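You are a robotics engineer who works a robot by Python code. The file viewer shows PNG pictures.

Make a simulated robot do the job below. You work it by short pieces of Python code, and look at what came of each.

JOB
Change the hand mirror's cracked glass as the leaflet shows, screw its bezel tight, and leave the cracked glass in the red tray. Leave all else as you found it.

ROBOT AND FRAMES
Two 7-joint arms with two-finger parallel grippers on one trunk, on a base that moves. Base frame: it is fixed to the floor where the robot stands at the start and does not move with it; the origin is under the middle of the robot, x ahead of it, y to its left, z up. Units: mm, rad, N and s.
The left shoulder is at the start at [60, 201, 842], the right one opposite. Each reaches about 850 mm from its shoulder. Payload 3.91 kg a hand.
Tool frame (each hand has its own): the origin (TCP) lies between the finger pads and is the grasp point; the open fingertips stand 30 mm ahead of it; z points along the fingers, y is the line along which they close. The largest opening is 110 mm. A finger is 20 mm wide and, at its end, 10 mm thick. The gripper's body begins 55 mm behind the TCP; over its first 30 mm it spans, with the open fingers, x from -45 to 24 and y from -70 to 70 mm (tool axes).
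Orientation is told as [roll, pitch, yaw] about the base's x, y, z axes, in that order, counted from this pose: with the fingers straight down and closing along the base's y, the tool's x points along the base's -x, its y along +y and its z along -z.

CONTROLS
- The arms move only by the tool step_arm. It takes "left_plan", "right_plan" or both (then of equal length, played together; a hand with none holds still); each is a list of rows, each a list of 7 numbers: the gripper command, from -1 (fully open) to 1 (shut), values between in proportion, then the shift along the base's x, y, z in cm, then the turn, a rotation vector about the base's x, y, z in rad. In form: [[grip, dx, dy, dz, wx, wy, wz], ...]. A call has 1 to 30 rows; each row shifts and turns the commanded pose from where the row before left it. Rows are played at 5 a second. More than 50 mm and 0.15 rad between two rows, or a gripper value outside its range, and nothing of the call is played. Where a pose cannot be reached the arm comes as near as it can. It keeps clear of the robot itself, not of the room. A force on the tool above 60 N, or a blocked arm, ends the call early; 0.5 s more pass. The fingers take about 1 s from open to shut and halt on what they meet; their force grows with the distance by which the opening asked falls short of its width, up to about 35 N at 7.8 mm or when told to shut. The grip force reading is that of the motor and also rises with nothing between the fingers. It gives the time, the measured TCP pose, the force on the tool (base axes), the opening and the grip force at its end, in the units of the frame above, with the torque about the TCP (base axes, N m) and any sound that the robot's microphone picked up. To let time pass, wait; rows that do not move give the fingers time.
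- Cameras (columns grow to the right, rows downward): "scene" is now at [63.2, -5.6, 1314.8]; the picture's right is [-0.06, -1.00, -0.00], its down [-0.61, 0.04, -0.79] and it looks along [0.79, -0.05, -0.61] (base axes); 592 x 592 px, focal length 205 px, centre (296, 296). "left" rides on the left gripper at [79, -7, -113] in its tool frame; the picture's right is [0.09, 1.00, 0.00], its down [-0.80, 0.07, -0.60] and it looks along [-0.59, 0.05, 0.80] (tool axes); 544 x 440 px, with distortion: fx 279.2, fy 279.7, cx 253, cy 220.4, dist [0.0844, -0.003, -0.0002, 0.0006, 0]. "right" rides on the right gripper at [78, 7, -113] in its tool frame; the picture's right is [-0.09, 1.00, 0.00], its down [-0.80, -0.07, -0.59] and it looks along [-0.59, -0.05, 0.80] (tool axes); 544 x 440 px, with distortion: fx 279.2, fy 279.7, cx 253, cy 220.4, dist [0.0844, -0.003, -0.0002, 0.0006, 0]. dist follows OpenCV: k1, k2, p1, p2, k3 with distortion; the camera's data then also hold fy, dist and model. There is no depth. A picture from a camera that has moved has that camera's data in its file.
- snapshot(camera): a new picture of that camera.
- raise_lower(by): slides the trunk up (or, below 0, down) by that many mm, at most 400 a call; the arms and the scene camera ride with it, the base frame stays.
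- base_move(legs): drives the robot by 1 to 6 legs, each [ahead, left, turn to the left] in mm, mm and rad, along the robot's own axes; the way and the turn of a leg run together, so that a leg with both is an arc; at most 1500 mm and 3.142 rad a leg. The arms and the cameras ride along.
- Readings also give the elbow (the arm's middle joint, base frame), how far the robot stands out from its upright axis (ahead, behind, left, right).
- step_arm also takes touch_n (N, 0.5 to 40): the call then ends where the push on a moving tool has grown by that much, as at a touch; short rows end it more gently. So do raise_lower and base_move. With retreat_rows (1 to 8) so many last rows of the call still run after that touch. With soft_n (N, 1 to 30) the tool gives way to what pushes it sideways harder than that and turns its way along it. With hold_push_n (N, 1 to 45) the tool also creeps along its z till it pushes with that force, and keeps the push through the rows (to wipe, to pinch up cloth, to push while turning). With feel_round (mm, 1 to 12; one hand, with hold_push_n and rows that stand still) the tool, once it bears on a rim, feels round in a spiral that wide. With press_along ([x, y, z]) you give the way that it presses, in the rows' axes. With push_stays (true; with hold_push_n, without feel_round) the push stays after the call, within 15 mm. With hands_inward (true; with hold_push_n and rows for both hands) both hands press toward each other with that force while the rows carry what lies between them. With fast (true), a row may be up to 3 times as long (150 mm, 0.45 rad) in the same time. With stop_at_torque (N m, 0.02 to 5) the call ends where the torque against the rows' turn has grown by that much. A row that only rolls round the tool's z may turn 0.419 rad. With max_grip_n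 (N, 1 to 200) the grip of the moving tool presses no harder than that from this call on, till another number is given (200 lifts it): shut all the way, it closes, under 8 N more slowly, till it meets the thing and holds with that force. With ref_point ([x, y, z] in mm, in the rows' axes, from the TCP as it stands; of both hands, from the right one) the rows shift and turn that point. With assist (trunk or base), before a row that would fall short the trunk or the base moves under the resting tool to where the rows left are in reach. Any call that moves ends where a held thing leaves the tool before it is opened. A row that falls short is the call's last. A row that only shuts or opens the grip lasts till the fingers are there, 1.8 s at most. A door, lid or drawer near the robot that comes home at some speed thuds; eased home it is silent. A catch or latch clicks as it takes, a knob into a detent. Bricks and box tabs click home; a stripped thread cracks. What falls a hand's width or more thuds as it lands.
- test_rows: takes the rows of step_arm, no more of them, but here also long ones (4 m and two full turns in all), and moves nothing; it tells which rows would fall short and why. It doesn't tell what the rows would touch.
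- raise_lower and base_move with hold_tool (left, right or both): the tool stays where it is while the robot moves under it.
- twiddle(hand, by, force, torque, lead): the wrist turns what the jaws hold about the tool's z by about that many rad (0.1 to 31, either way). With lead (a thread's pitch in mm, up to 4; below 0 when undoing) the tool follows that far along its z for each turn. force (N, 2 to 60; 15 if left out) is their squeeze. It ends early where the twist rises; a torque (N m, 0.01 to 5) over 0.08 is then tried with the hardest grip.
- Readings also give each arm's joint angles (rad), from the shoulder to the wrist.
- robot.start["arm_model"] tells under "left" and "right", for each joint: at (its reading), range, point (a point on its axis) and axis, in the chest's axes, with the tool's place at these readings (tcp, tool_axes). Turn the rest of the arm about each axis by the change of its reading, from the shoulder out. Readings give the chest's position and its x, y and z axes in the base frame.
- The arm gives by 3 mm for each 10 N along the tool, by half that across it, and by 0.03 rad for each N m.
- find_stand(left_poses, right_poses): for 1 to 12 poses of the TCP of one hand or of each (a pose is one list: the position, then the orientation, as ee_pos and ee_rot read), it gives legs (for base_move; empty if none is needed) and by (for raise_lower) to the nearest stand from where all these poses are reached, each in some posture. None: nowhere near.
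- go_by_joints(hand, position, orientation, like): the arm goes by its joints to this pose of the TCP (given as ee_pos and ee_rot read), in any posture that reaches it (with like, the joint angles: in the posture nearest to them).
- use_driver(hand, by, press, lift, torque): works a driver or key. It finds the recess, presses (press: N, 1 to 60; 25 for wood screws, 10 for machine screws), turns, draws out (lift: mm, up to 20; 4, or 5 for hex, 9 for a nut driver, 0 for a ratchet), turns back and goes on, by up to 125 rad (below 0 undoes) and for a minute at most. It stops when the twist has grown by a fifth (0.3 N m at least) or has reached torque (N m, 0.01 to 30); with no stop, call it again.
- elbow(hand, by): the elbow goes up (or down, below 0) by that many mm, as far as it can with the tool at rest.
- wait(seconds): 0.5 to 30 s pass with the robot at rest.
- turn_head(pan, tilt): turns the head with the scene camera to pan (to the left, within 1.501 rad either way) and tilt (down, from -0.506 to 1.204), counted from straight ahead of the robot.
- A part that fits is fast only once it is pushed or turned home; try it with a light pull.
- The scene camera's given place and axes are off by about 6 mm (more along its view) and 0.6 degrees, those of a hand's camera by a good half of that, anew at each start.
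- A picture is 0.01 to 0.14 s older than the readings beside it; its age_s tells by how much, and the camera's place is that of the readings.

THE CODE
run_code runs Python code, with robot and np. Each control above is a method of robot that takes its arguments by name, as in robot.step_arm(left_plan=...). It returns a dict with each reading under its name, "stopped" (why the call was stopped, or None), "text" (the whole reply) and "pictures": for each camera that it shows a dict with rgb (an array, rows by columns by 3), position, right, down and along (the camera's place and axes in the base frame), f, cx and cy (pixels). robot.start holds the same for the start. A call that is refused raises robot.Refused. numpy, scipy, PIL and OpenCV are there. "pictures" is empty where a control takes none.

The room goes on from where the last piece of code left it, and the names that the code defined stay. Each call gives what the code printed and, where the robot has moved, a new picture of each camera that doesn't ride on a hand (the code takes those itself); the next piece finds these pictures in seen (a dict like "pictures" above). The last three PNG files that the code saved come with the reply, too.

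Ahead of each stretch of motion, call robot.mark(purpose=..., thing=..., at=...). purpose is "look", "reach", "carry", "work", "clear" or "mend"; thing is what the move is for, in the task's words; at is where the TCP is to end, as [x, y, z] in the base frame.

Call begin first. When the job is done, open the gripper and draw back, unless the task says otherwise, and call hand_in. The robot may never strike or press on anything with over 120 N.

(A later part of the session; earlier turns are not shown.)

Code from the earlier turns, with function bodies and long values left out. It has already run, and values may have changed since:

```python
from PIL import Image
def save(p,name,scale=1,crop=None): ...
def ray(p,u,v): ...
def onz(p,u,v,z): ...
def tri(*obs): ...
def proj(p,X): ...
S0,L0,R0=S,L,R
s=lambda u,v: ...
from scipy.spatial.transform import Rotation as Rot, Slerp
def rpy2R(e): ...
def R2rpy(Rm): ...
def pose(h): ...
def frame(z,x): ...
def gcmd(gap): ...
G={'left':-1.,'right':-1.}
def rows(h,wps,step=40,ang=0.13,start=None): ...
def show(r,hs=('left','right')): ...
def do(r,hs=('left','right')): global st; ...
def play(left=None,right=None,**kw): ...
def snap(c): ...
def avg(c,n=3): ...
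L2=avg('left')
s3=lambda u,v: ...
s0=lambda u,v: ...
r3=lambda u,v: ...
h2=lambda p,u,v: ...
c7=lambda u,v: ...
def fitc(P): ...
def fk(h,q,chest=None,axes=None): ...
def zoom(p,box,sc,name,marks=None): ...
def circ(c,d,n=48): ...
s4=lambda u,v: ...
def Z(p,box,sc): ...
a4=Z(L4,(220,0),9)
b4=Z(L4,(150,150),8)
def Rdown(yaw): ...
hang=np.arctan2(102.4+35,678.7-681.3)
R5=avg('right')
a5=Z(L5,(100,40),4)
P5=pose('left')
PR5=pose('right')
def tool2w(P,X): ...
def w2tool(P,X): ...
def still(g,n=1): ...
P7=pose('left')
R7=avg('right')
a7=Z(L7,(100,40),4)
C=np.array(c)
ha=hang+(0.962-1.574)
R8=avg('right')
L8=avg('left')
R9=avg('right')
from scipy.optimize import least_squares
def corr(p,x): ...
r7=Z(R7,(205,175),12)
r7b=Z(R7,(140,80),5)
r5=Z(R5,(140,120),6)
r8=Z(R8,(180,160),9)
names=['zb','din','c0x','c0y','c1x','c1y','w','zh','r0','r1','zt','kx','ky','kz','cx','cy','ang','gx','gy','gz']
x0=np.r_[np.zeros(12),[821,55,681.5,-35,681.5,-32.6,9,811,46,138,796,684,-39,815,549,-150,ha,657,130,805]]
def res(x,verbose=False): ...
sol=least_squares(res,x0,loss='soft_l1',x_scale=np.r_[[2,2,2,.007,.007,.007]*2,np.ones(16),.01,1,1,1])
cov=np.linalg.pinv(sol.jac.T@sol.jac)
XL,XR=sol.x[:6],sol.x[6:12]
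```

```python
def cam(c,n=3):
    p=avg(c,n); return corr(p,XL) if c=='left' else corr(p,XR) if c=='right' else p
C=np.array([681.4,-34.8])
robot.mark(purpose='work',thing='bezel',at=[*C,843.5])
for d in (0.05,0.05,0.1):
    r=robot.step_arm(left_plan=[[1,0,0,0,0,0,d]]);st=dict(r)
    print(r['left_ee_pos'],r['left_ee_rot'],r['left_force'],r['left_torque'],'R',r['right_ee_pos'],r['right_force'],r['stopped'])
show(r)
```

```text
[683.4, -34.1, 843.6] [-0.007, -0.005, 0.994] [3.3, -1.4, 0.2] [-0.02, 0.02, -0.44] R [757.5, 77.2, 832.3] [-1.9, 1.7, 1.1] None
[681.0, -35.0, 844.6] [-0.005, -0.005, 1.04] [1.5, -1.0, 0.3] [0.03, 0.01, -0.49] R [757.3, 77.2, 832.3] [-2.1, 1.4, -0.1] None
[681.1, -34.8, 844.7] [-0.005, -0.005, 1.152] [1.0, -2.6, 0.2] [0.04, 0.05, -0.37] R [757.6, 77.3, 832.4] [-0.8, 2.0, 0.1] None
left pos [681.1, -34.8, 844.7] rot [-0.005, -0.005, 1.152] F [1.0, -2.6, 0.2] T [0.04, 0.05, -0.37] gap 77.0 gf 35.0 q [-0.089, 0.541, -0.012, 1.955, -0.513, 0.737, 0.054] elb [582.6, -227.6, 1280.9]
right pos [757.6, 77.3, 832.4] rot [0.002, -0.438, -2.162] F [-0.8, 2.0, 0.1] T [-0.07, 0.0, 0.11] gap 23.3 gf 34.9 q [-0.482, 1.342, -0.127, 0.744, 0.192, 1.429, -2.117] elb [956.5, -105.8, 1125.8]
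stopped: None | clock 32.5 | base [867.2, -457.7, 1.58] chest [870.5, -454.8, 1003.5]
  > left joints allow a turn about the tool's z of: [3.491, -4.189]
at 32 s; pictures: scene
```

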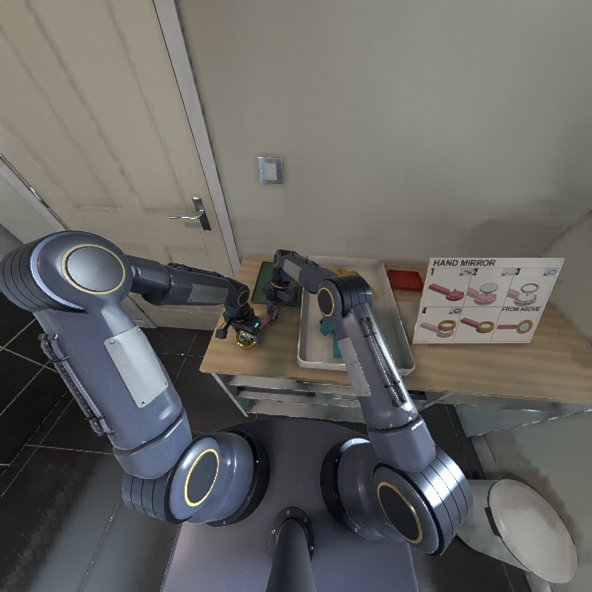

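```python
r=play(left=[[1,0,0,0.004,0,0,0.14]]*5+still(1,3))
print(r['right_force'],r['right_torque'])
L10=cam('left');P10=pose('left');R10=cam('right')
zoom(L10,(100,40,420,280),4,'l.png',[(circ([*C,825.5],54.25),(255,0,0))])
save(R10,'r.png',2)
```

```text
left pos [680.6, -34.8, 844.6] rot [-0.001, -0.005, 1.864] F [-2.5, -0.5, 3.1] T [0.06, 0.05, -0.02] gap 77.0 gf 35.4 q [-0.234, 0.548, -0.192, 1.958, -0.396, 0.7, 0.668] elb [607.0, -225.5, 1287.8]
stopped: None | clock 34.1 | base [867.2, -457.7, 1.58] chest [870.6, -454.8, 1003.5]
  > left joints allow a turn about the tool's z of: [4.189, -3.491]
[0.7, 0.6, -1.2] [0.06, 0.06, 0.18]
at 34 s; pictures: scene, l.png, r.png
```

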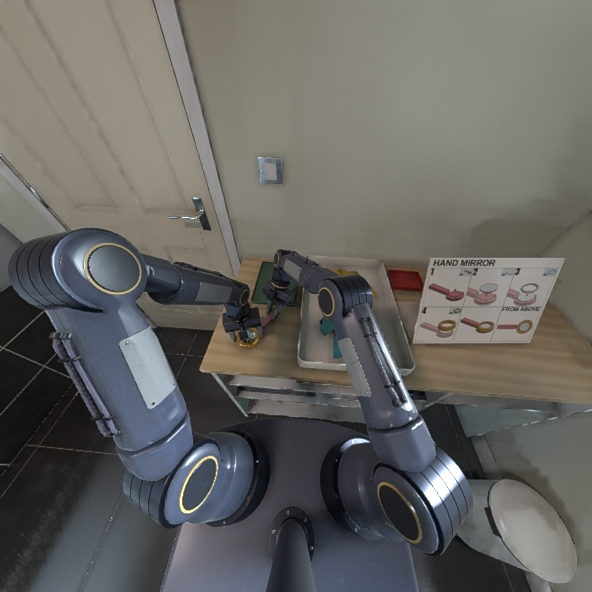

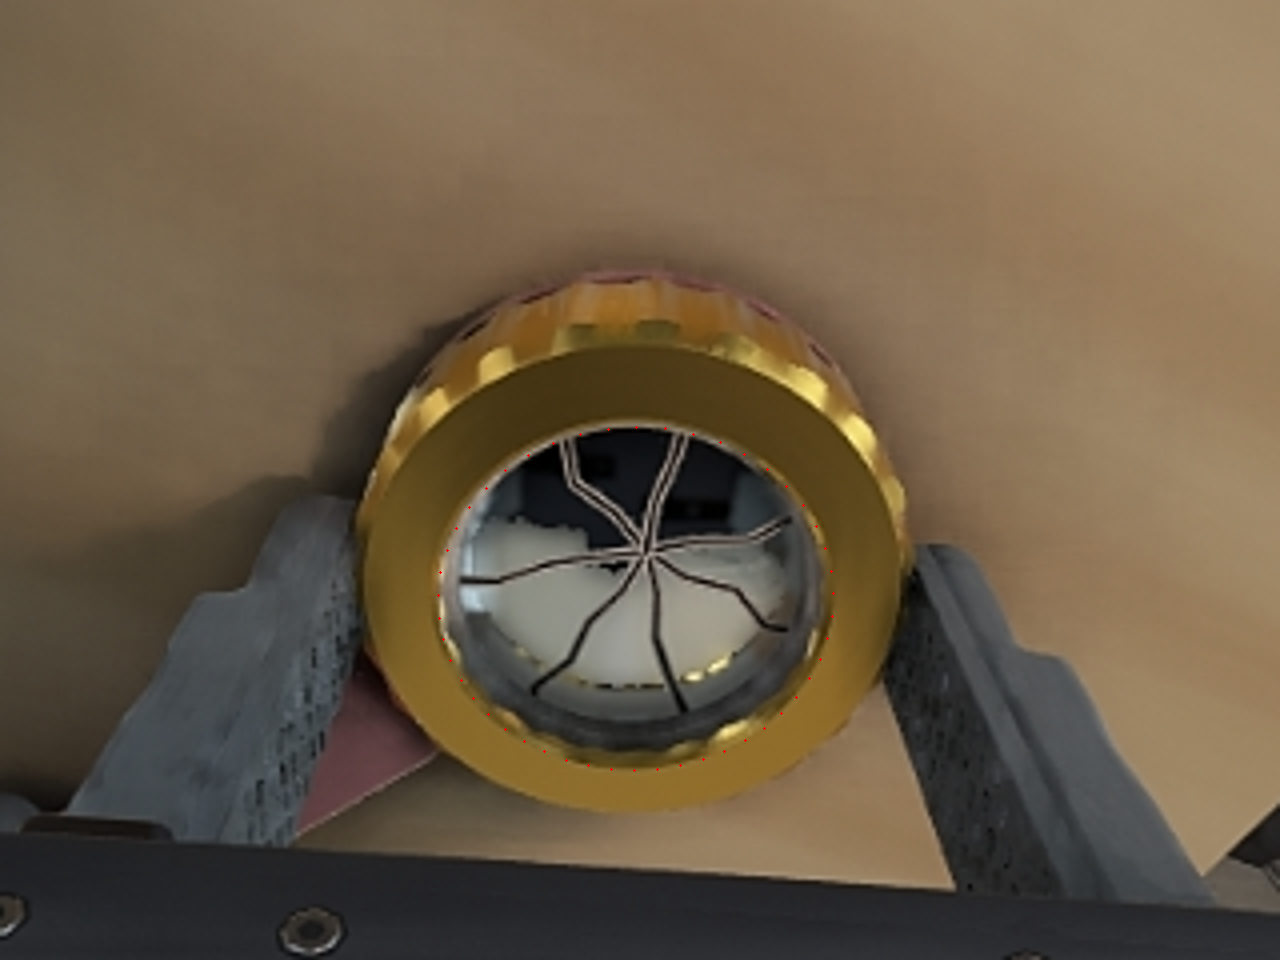

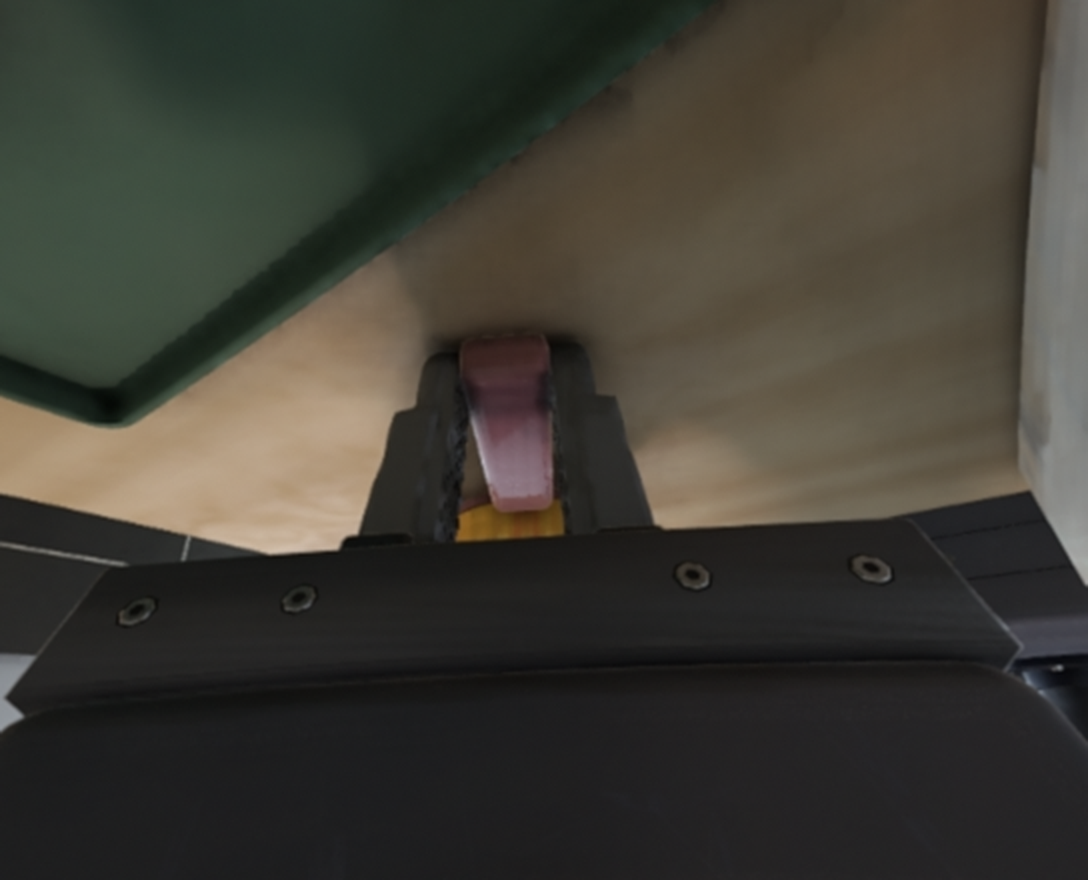

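```python
def spin(g,a,per=0.35):
    n=int(np.ceil(abs(a)/per));return [[float(g),0,0,0,0,0,a/n]]*n
go=gcmd(88)
p,Rm=pose('left')
d=(np.array([*C,848.8])-p)/10
r=play(left=still(go)+[[go,*d,0,0,-0.14]]+spin(go,-(np.radians(150)-0.14))+still(go)+still(1),max_grip_n=22)
L11=cam('left');P11=pose('left')
tot=0.9
for k in range(2):
    r=play(left=spin(1,np.radians(97.5),0.25),hold_push_n=1.5); tot+=np.radians(97.5)
    print('R',r['right_ee_pos'],r['right_force'],r['right_torque'])
    if r['stopped']: break
L12=cam('left');P12=pose('left');R12=cam('right')
Image.fromarray(np.hstack([zoom(p_,(160,90,360,260),4,None) for p_ in (L11,L12)])).save('l.png')
Image.fromarray(np.hstack([zoom(p_,(210,215,300,280),6,None) for p_ in (R9,R10,R12)])).save('r.png')
```

```text
left pos [683.0, -35.0, 847.6] rot [-0.005, -0.004, -0.752] F [-1.3, -2.2, 0.5] T [-0.11, 0.03, -0.02] gap 76.8 gf 19.8 q [0.22, 0.567, 0.386, 1.948, -0.754, 0.871, -1.651] elb [535.3, -217.7, 1256.0]
stopped: None | clock 37.9 | base [867.2, -457.7, 1.58] chest [870.5, -454.8, 1003.5]
  > left joints allow a turn about the tool's z of: [1.571, -6.109]
left pos [683.2, -34.9, 847.8] rot [-0.004, -0.001, 0.945] F [-1.4, -3.1, 0.5] T [-0.08, 0.01, -0.04] gap 76.8 gf 19.2 q [-0.073, 0.532, 0.014, 1.951, -0.524, 0.759, -0.143] elb [580.8, -224.8, 1278.3]
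stopped: None | clock 39.8 | base [867.2, -457.7, 1.58] chest [870.6, -454.8, 1003.5]
  > left joints allow a turn about the tool's z of: [3.316, -4.363]
R [757.4, 78.6, 831.1] [1.7, 3.3, -0.9] [0.01, -0.01, 0.01]
left pos [683.4, -34.6, 847.9] rot [0.001, -0.001, 2.646] F [-3.5, -3.8, 2.8] T [0.0, 0.02, -0.05] gap 76.6 gf 18.6 q [-0.414, 0.569, -0.41, 1.951, -0.213, 0.688, 1.297] elb [639.0, -236.0, 1294.7]
stopped: None | clock 41.7 | base [867.2, -457.7, 1.58] chest [870.8, -454.9, 1003.5]
  > left joints allow a turn about the tool's z of: [4.887, -2.793]
R [759.5, 78.5, 830.3] [3.2, 3.8, 0.4] [0.06, -0.04, 0.09]
at 42 s; pictures: scene, l.png, r.png
```

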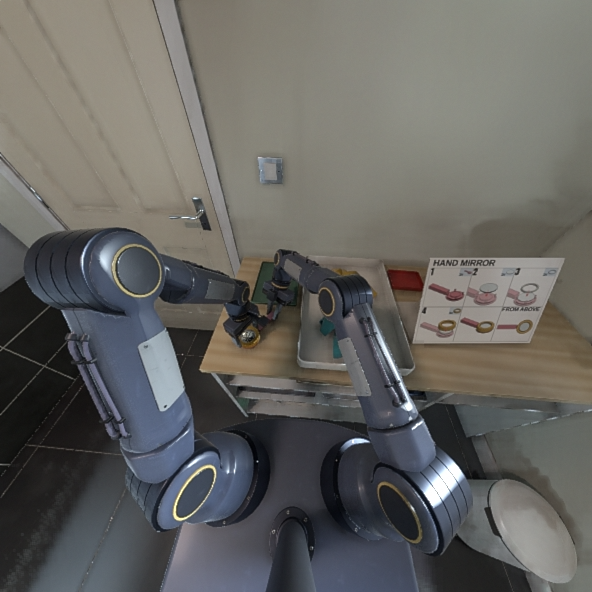

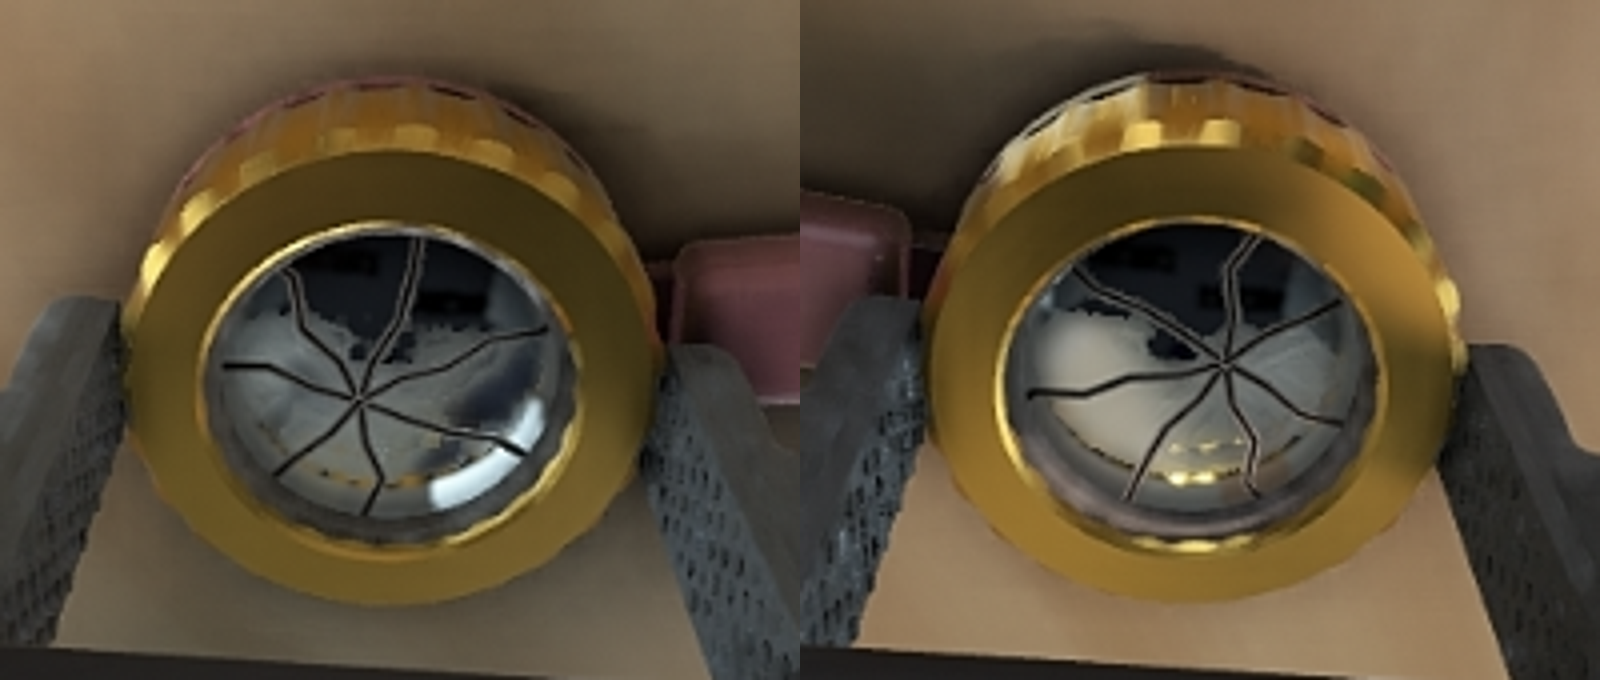

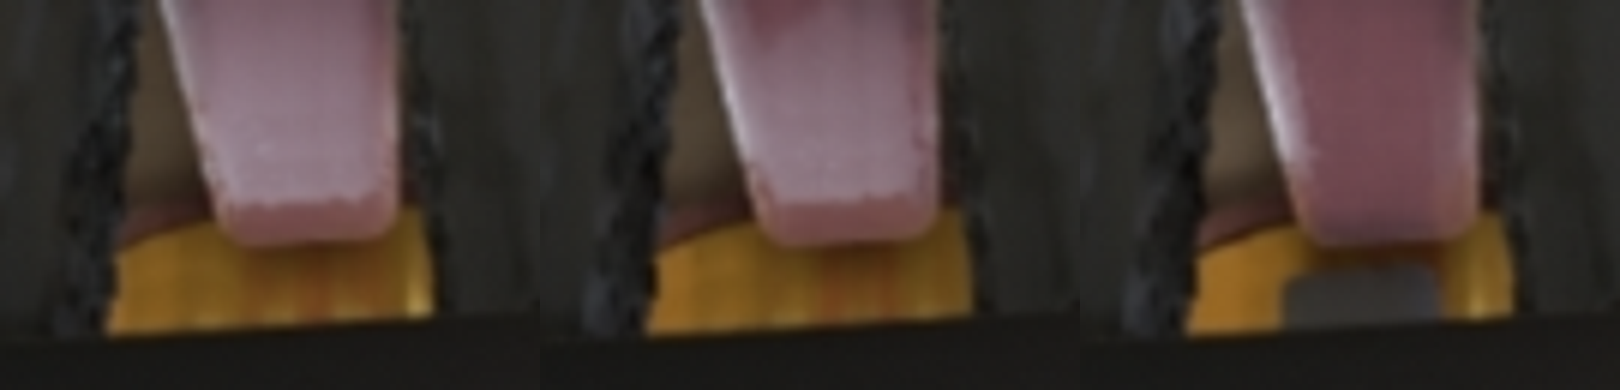

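```python
r=play(left=[[1,-0.04,-0.04,0.15,0,0,0],[1,-0.04,-0.04,0.15,0,0,0]]+still(1,3))
print('R',r['right_ee_pos'],r['right_ee_rot'],r['right_force'],r['right_torque'])
L13=cam('left');P13=pose('left');R13=cam('right')
Image.fromarray(np.hstack([zoom(p_,(160,90,360,260),4,None) for p_ in (L12,L13)])).save('l.png')
Image.fromarray(np.hstack([zoom(p_,(210,215,300,280),6,None) for p_ in (R9,R12,R13)])).save('r.png')
```

```text
left pos [682.8, -34.6, 849.1] rot [0.002, -0.005, 2.648] F [-1.8, -1.9, -2.6] T [-0.12, 0.04, -0.06] gap 76.6 gf 18.6 q [-0.417, 0.565, -0.415, 1.953, -0.216, 0.693, 1.302] elb [641.1, -230.7, 1295.5]
stopped: None | clock 42.7 | base [867.2, -457.7, 1.58] chest [870.7, -454.7, 1003.5]
  > left joints allow a turn about the tool's z of: [4.887, -2.793]
R [757.4, 78.8, 832.9] [-0.001, -0.44, -2.163] [1.8, 2.4, 2.0] [-0.1, 0.12, 0.11]
at 43 s; pictures: scene, l.png, r.png
```

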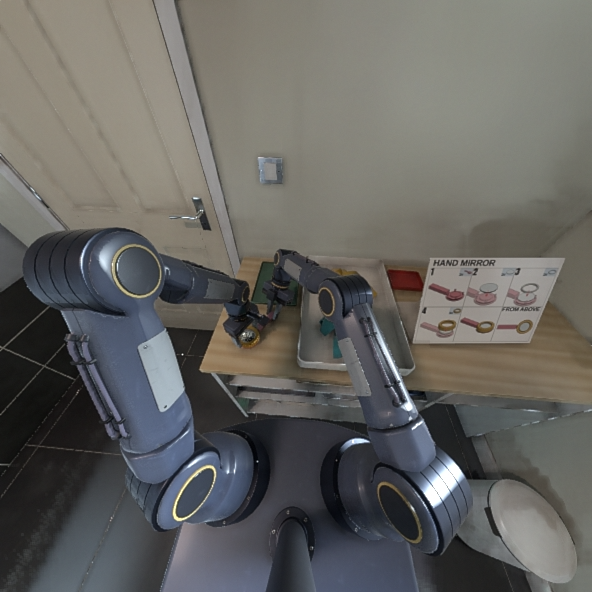

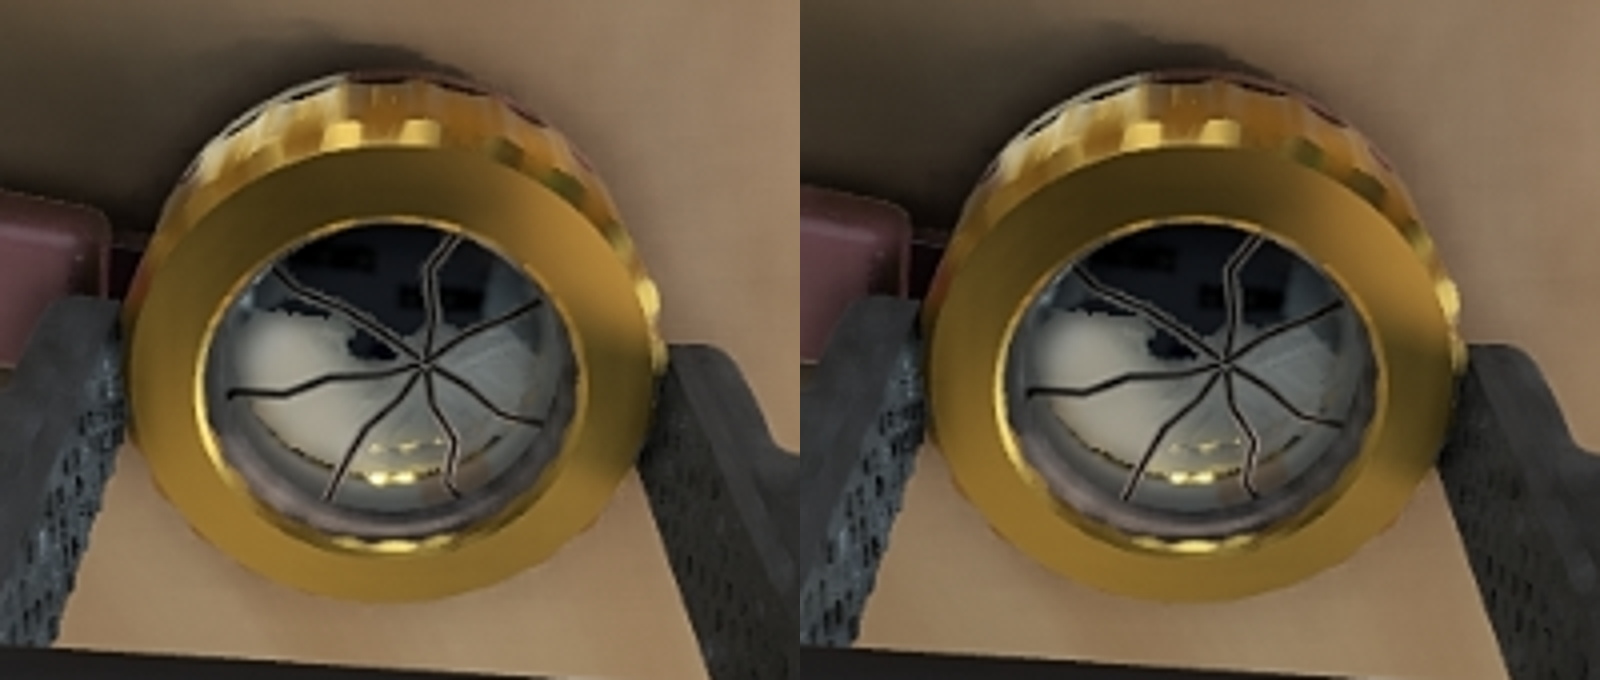

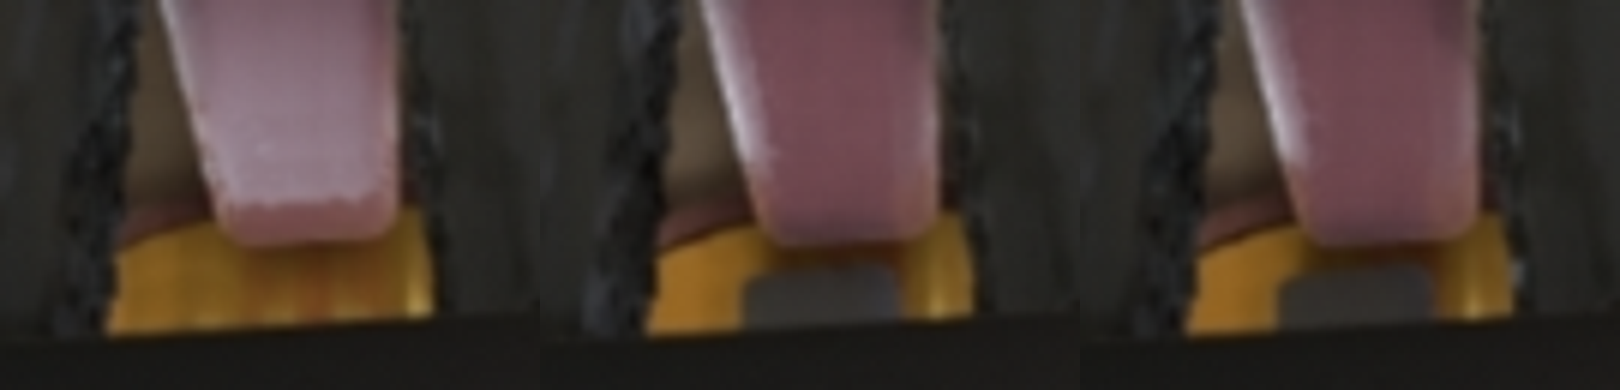

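```python
A=np.radians(195)
def undo_stroke(down=0.2,up=0.26):
    global tot
    r=robot.step_arm(left_plan=[[1,0,0,-down,0,0,0]]+still(go)+spin(go,-A)+still(go)+still(1))
    if r['stopped']: return do(r)
    r=play(left=spin(1,A-0.28,0.32)+[[1,0,0,up/2,0,0,0.14]]*2+still(1,4)); tot+=A
    print('R',r['right_ee_pos'],r['right_ee_rot'],r['right_force'],r['right_torque'],'tot',tot)
    return r
r=undo_stroke()
L14=cam('left');P14=pose('left');R14=cam('right')
Image.fromarray(np.hstack([zoom(p_,(160,90,360,260),4,None) for p_ in (L13,L14)])).save('l.png')
Image.fromarray(np.hstack([zoom(p_,(210,215,300,280),6,None) for p_ in (R9,R13,R14)])).save('r.png')
```

```text
left pos [681.6, -35.5, 851.5] rot [0.002, -0.004, 2.652] F [-1.3, -1.8, -3.3] T [-0.18, 0.05, -0.02] gap 76.9 gf 19.5 q [-0.415, 0.564, -0.412, 1.955, -0.218, 0.693, 1.307] elb [641.1, -231.8, 1293.5]
stopped: None | clock 50.4 | base [867.2, -457.7, 1.58] chest [870.7, -454.7, 1003.9]
  > left joints allow a turn about the tool's z of: [4.887, -2.793]
R [758.4, 76.8, 831.9] [-0.002, -0.44, -2.163] [2.3, 2.0, 1.2] [-0.04, 0.11, 0.01] tot 7.706784082777885
at 50 s; pictures: scene, l.png, r.png
```

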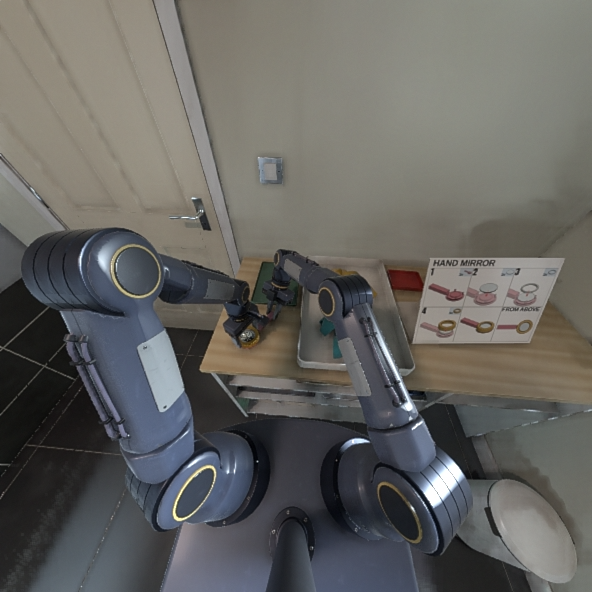

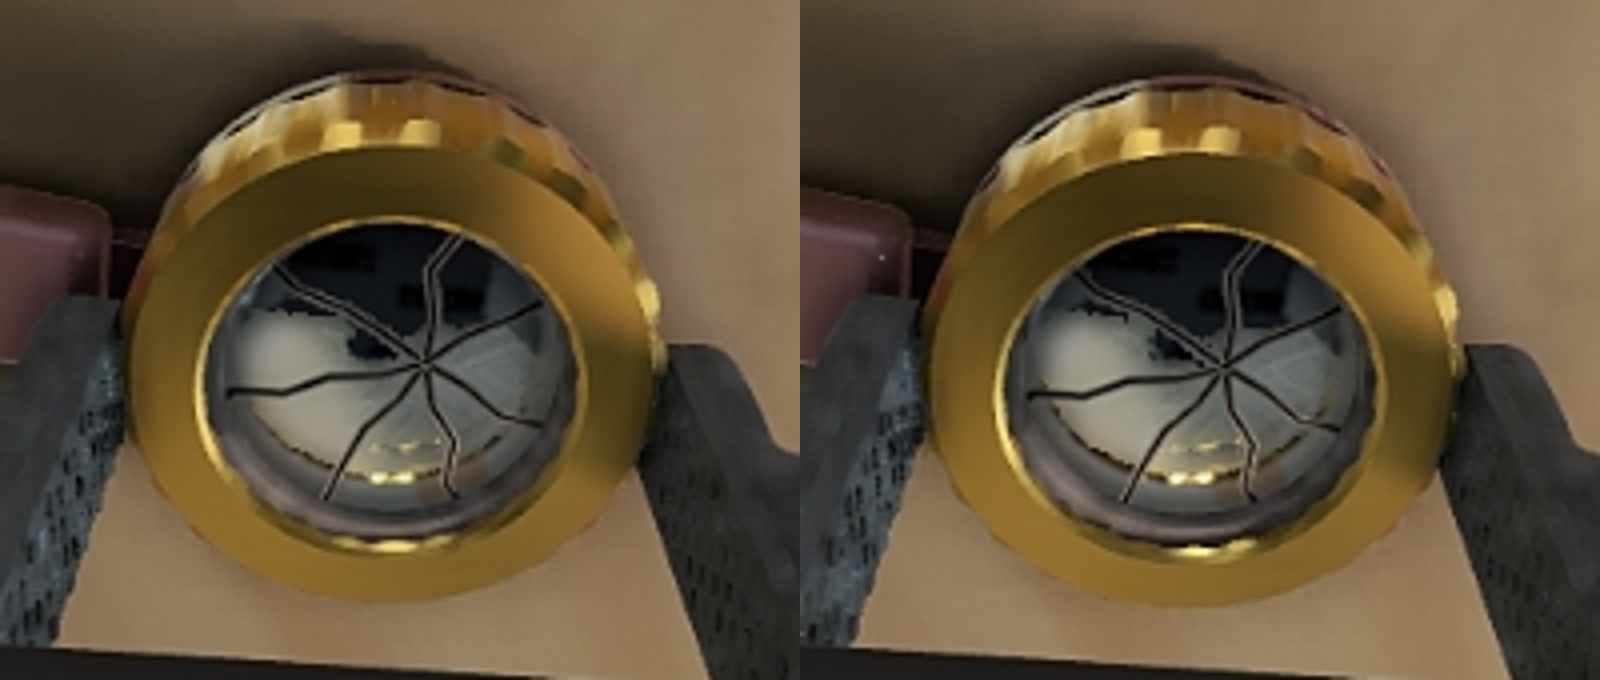

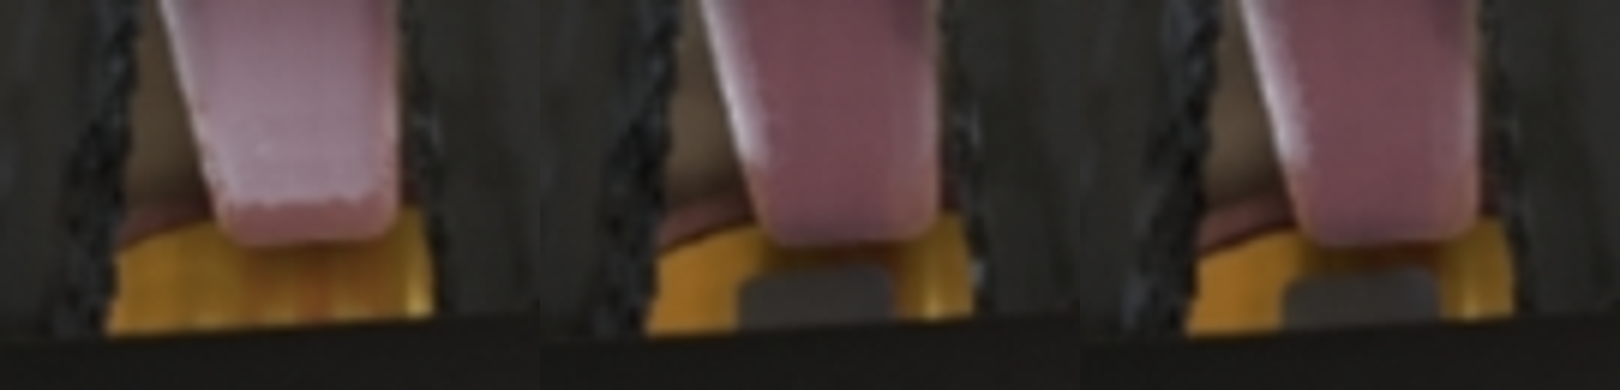

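```python
Rs=[R14]
for k in range(3):
    r=undo_stroke(0.22,0.27)
    Rs.append(cam('right'))
    if r['stopped'] or r['left_force'][2]>-1.7: break
L15=cam('left');P15=pose('left')
Image.fromarray(np.hstack([zoom(p_,(160,90,360,260),4,None) for p_ in (L14,L15)])).save('l.png')
Image.fromarray(np.hstack([zoom(p_,(215,215,295,280),5,None) for p_ in Rs])).save('r.png')
```

```text
left pos [681.0, -36.0, 851.4] rot [0.003, -0.005, 2.655] F [-2.2, -1.5, -2.6] T [-0.1, 0.11, -0.03] gap 77.1 gf 19.2 q [-0.419, 0.56, -0.412, 1.955, -0.222, 0.698, 1.314] elb [639.6, -233.2, 1295.5]
stopped: None | clock 58.1 | base [867.2, -457.7, 1.58] chest [870.7, -454.7, 1003.4]
  > left joints allow a turn about the tool's z of: [4.887, -2.793]
R [759.0, 78.3, 832.7] [-0.004, -0.442, -2.162] [2.8, 1.9, 1.3] [-0.06, 0.1, 0.09] tot 11.110176124166827
left pos [682.8, -35.8, 852.3] rot [0.002, -0.007, 2.656] F [-2.3, -2.0, -2.8] T [-0.08, 0.07, -0.06] gap 76.5 gf 19.3 q [-0.422, 0.56, -0.417, 1.955, -0.22, 0.696, 1.316] elb [638.5, -235.1, 1293.6]
stopped: None | clock 65.7 | base [867.2, -457.7, 1.58] chest [870.7, -454.7, 1003.5]
  > left joints allow a turn about the tool's z of: [4.887, -2.793]
R [757.6, 77.3, 833.0] [0.0, -0.444, -2.163] [1.4, 2.9, 1.2] [-0.13, 0.07, 0.1] tot 14.51356816555577
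left pos [682.2, -35.3, 853.2] rot [-0.003, -0.004, 2.653] F [-0.5, -0.6, -0.6] T [0.01, 0.01, -0.01] gap 76.6 gf 20.3 q [-0.412, 0.555, -0.407, 1.955, -0.223, 0.696, 1.311] elb [639.4, -234.8, 1296.4]
stopped: None | clock 73.3 | base [867.2, -457.7, 1.58] chest [870.7, -454.7, 1003.7]
  > left joints allow a turn about the tool's z of: [4.887, -2.793]
R [756.4, 77.0, 832.1] [0.0, -0.437, -2.165] [0.3, -0.1, 0.1] [0.04, 0.01, 0.01] tot 17.91696020694471
at 73 s; pictures: scene, l.png, r.png
```

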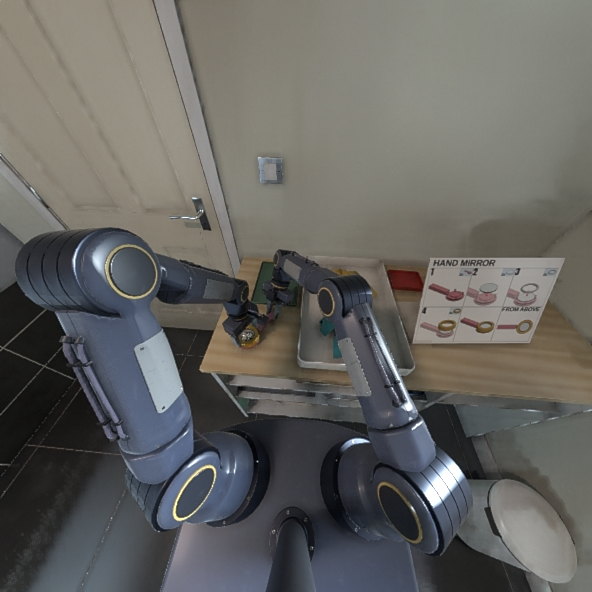

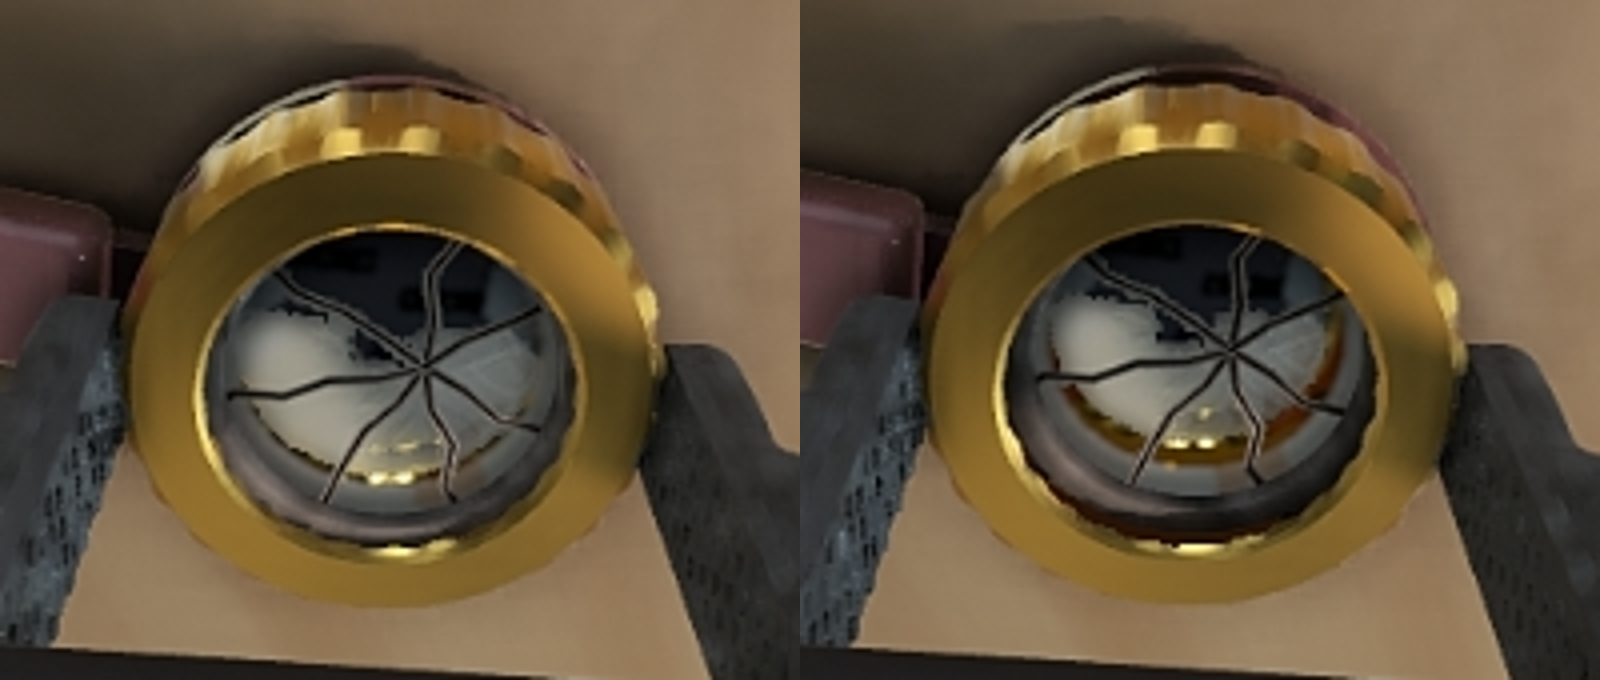

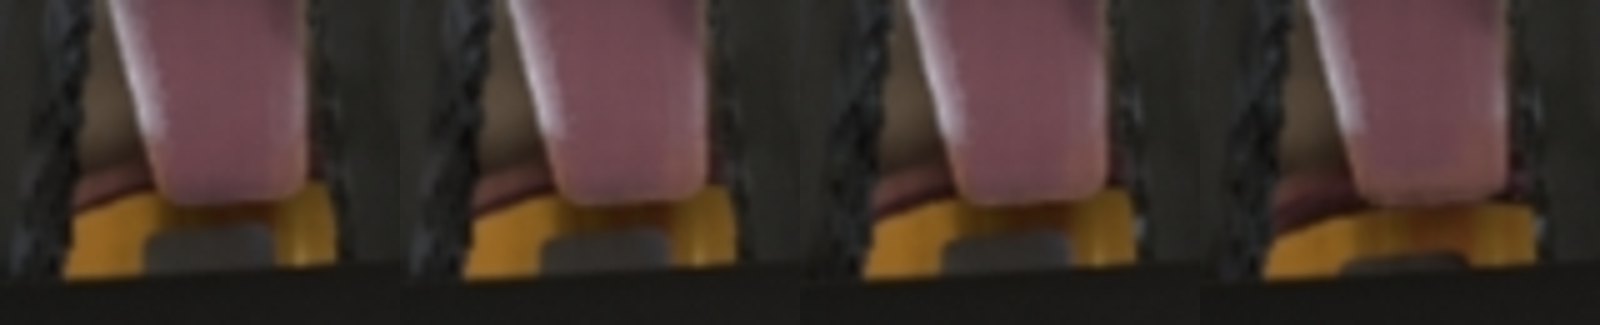

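```python
BZ=np.array([612.,32.])
robot.mark(purpose='carry',thing='bezel',at=[*BZ,843])
p,Rm=pose('left')
r=play(left=rows('left',[(p+[0,0,16],None,None,5.5),(p+[0,0,32],None,None,9),([640,6,882],Rdown(2.58),None,22),([*BZ,866],Rdown(2.54),None,18),([*BZ,853],None,None,8)]))
L16=cam('left');P16=pose('left');R16=cam('right')
save(L16,'l.png',2)
zoom(R16,(200,200,310,280),8,'r.png')
```

```text
left pos [612.0, 32.0, 852.2] rot [0.002, -0.002, 2.539] F [-0.5, -1.0, -0.6] T [0.0, 0.0, 0.01] gap 76.6 gf 19.8 q [-0.183, 0.639, -0.363, 1.679, -0.185, 0.822, 0.981] elb [610.3, -199.6, 1268.8]
stopped: None | clock 76.4 | base [867.2, -457.7, 1.58] chest [870.5, -454.6, 1003.7]
  > left joints allow a turn about the tool's z of: [4.538, -2.793]
at 76 s; pictures: scene, l.png, r.png
```

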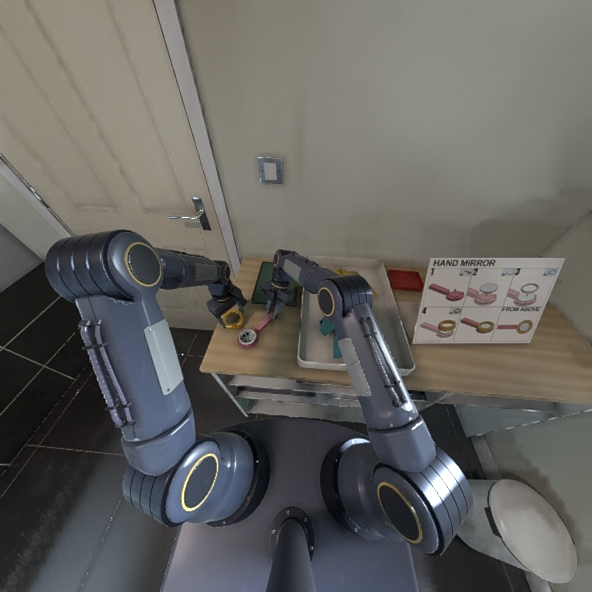

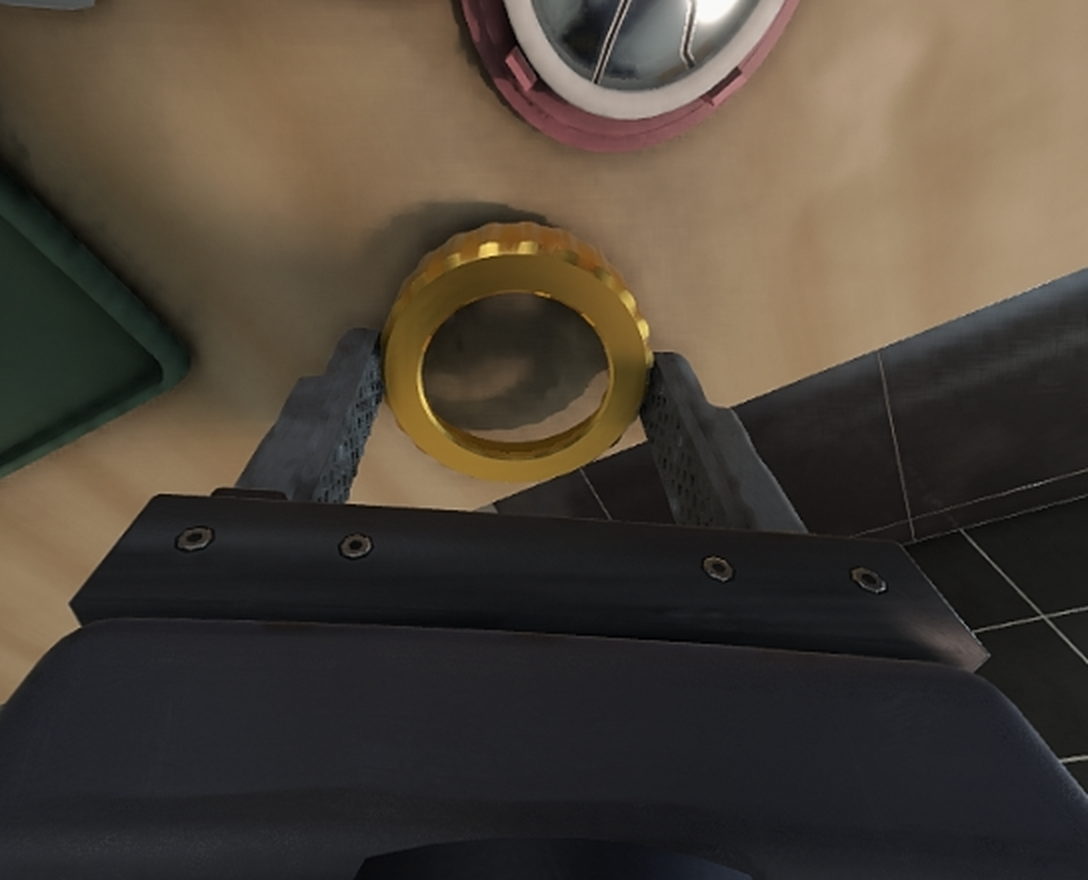

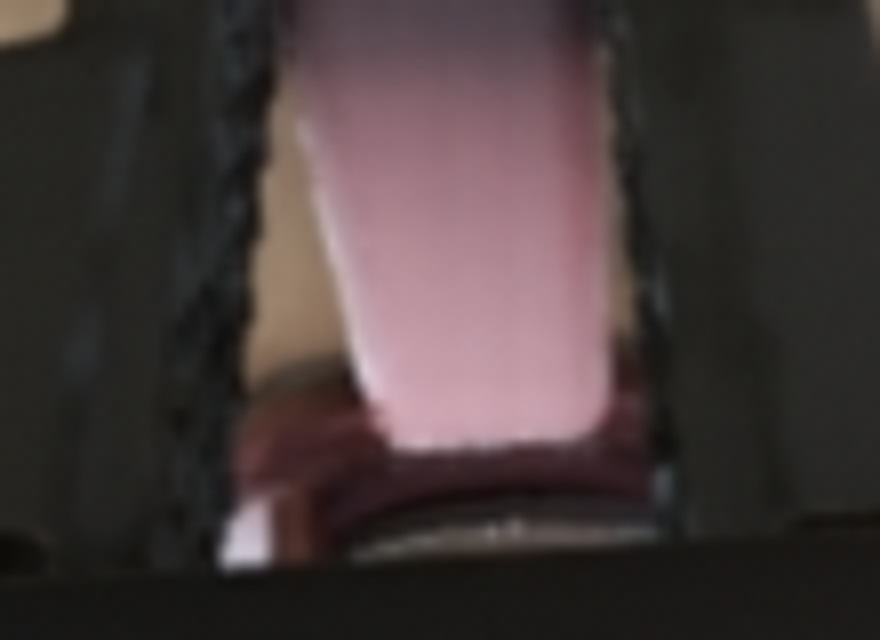

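```python
r=play(left=[[1,0,0,-0.3,0,0,0]]*2+[[1,0,0,-0.15,0,0,0]]*6,touch_n=2.5)
zBZ=r['left_ee_pos'][2];PBZ=pose('left');L17=cam('left')
if r['stopped']:
    robot.mark(purpose='reach',thing='white ring',at=[*C,849])
    r=play(left=still(gcmd(88)))
    p,Rm=pose('left')
    r=play(left=rows('left',[(p+[0,0,22],None,None,12),([640,6,876],None,gcmd(76),22),([*C,868],Rdown(2.54),None,20)])+still(gcmd(76),2))
    L18=cam('left');P18=pose('left')
    zoom(L18,(140,70,380,260),5,'l.png')
    zoom(L17,(200,0,420,110),6,'a.png')
```

```text
left pos [612.4, 32.3, 840.2] rot [0.0, -0.002, 2.539] F [-0.6, 0.1, 0.0] T [0.03, 0.02, 0.0] gap 76.6 gf 20.1 q [-0.175, 0.661, -0.361, 1.684, -0.182, 0.792, 0.979] elb [612.4, -194.9, 1267.0]
stopped: stopped in row 8 (left hand): the force on the tool changed by as much as was asked; the commanded pose now lies on the row's line, as far along as the tool got | clock 78.5 | base [867.2, -457.7, 1.58] chest [870.5, -454.6, 1003.7]
  > left joints allow a turn about the tool's z of: [4.538, -2.793]
  > stopped in row 8 (left hand): the force on the tool changed by as much as was asked; the commanded pose now lies on the row's line, as far along as the tool got
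left pos [613.5, 33.3, 840.7] rot [0.002, 0.0, 2.539] F [0.3, 0.1, -0.7] T [0.02, 0.02, 0.0] gap 87.8 gf 0.0 q [-0.173, 0.663, -0.361, 1.679, -0.18, 0.796, 0.979] elb [612.4, -196.1, 1267.6]
stopped: None | clock 79.3 | base [867.2, -457.7, 1.58] chest [870.5, -454.6, 1003.7]
  > left joints allow a turn about the tool's z of: [4.538, -2.793]
left pos [679.6, -34.6, 867.8] rot [-0.004, 0.0, 2.541] F [0.2, 0.1, -0.3] T [0.01, -0.02, -0.03] gap 75.6 gf 0.1 q [-0.41, 0.511, -0.393, 1.944, -0.236, 0.749, 1.204] elb [630.9, -245.6, 1302.6]
stopped: None | clock 81.2 | base [867.2, -457.7, 1.58] chest [870.6, -454.8, 1003.7]
  > left joints allow a turn about the tool's z of: [4.712, -2.793]
at 81 s; pictures: scene, l.png, a.png
```

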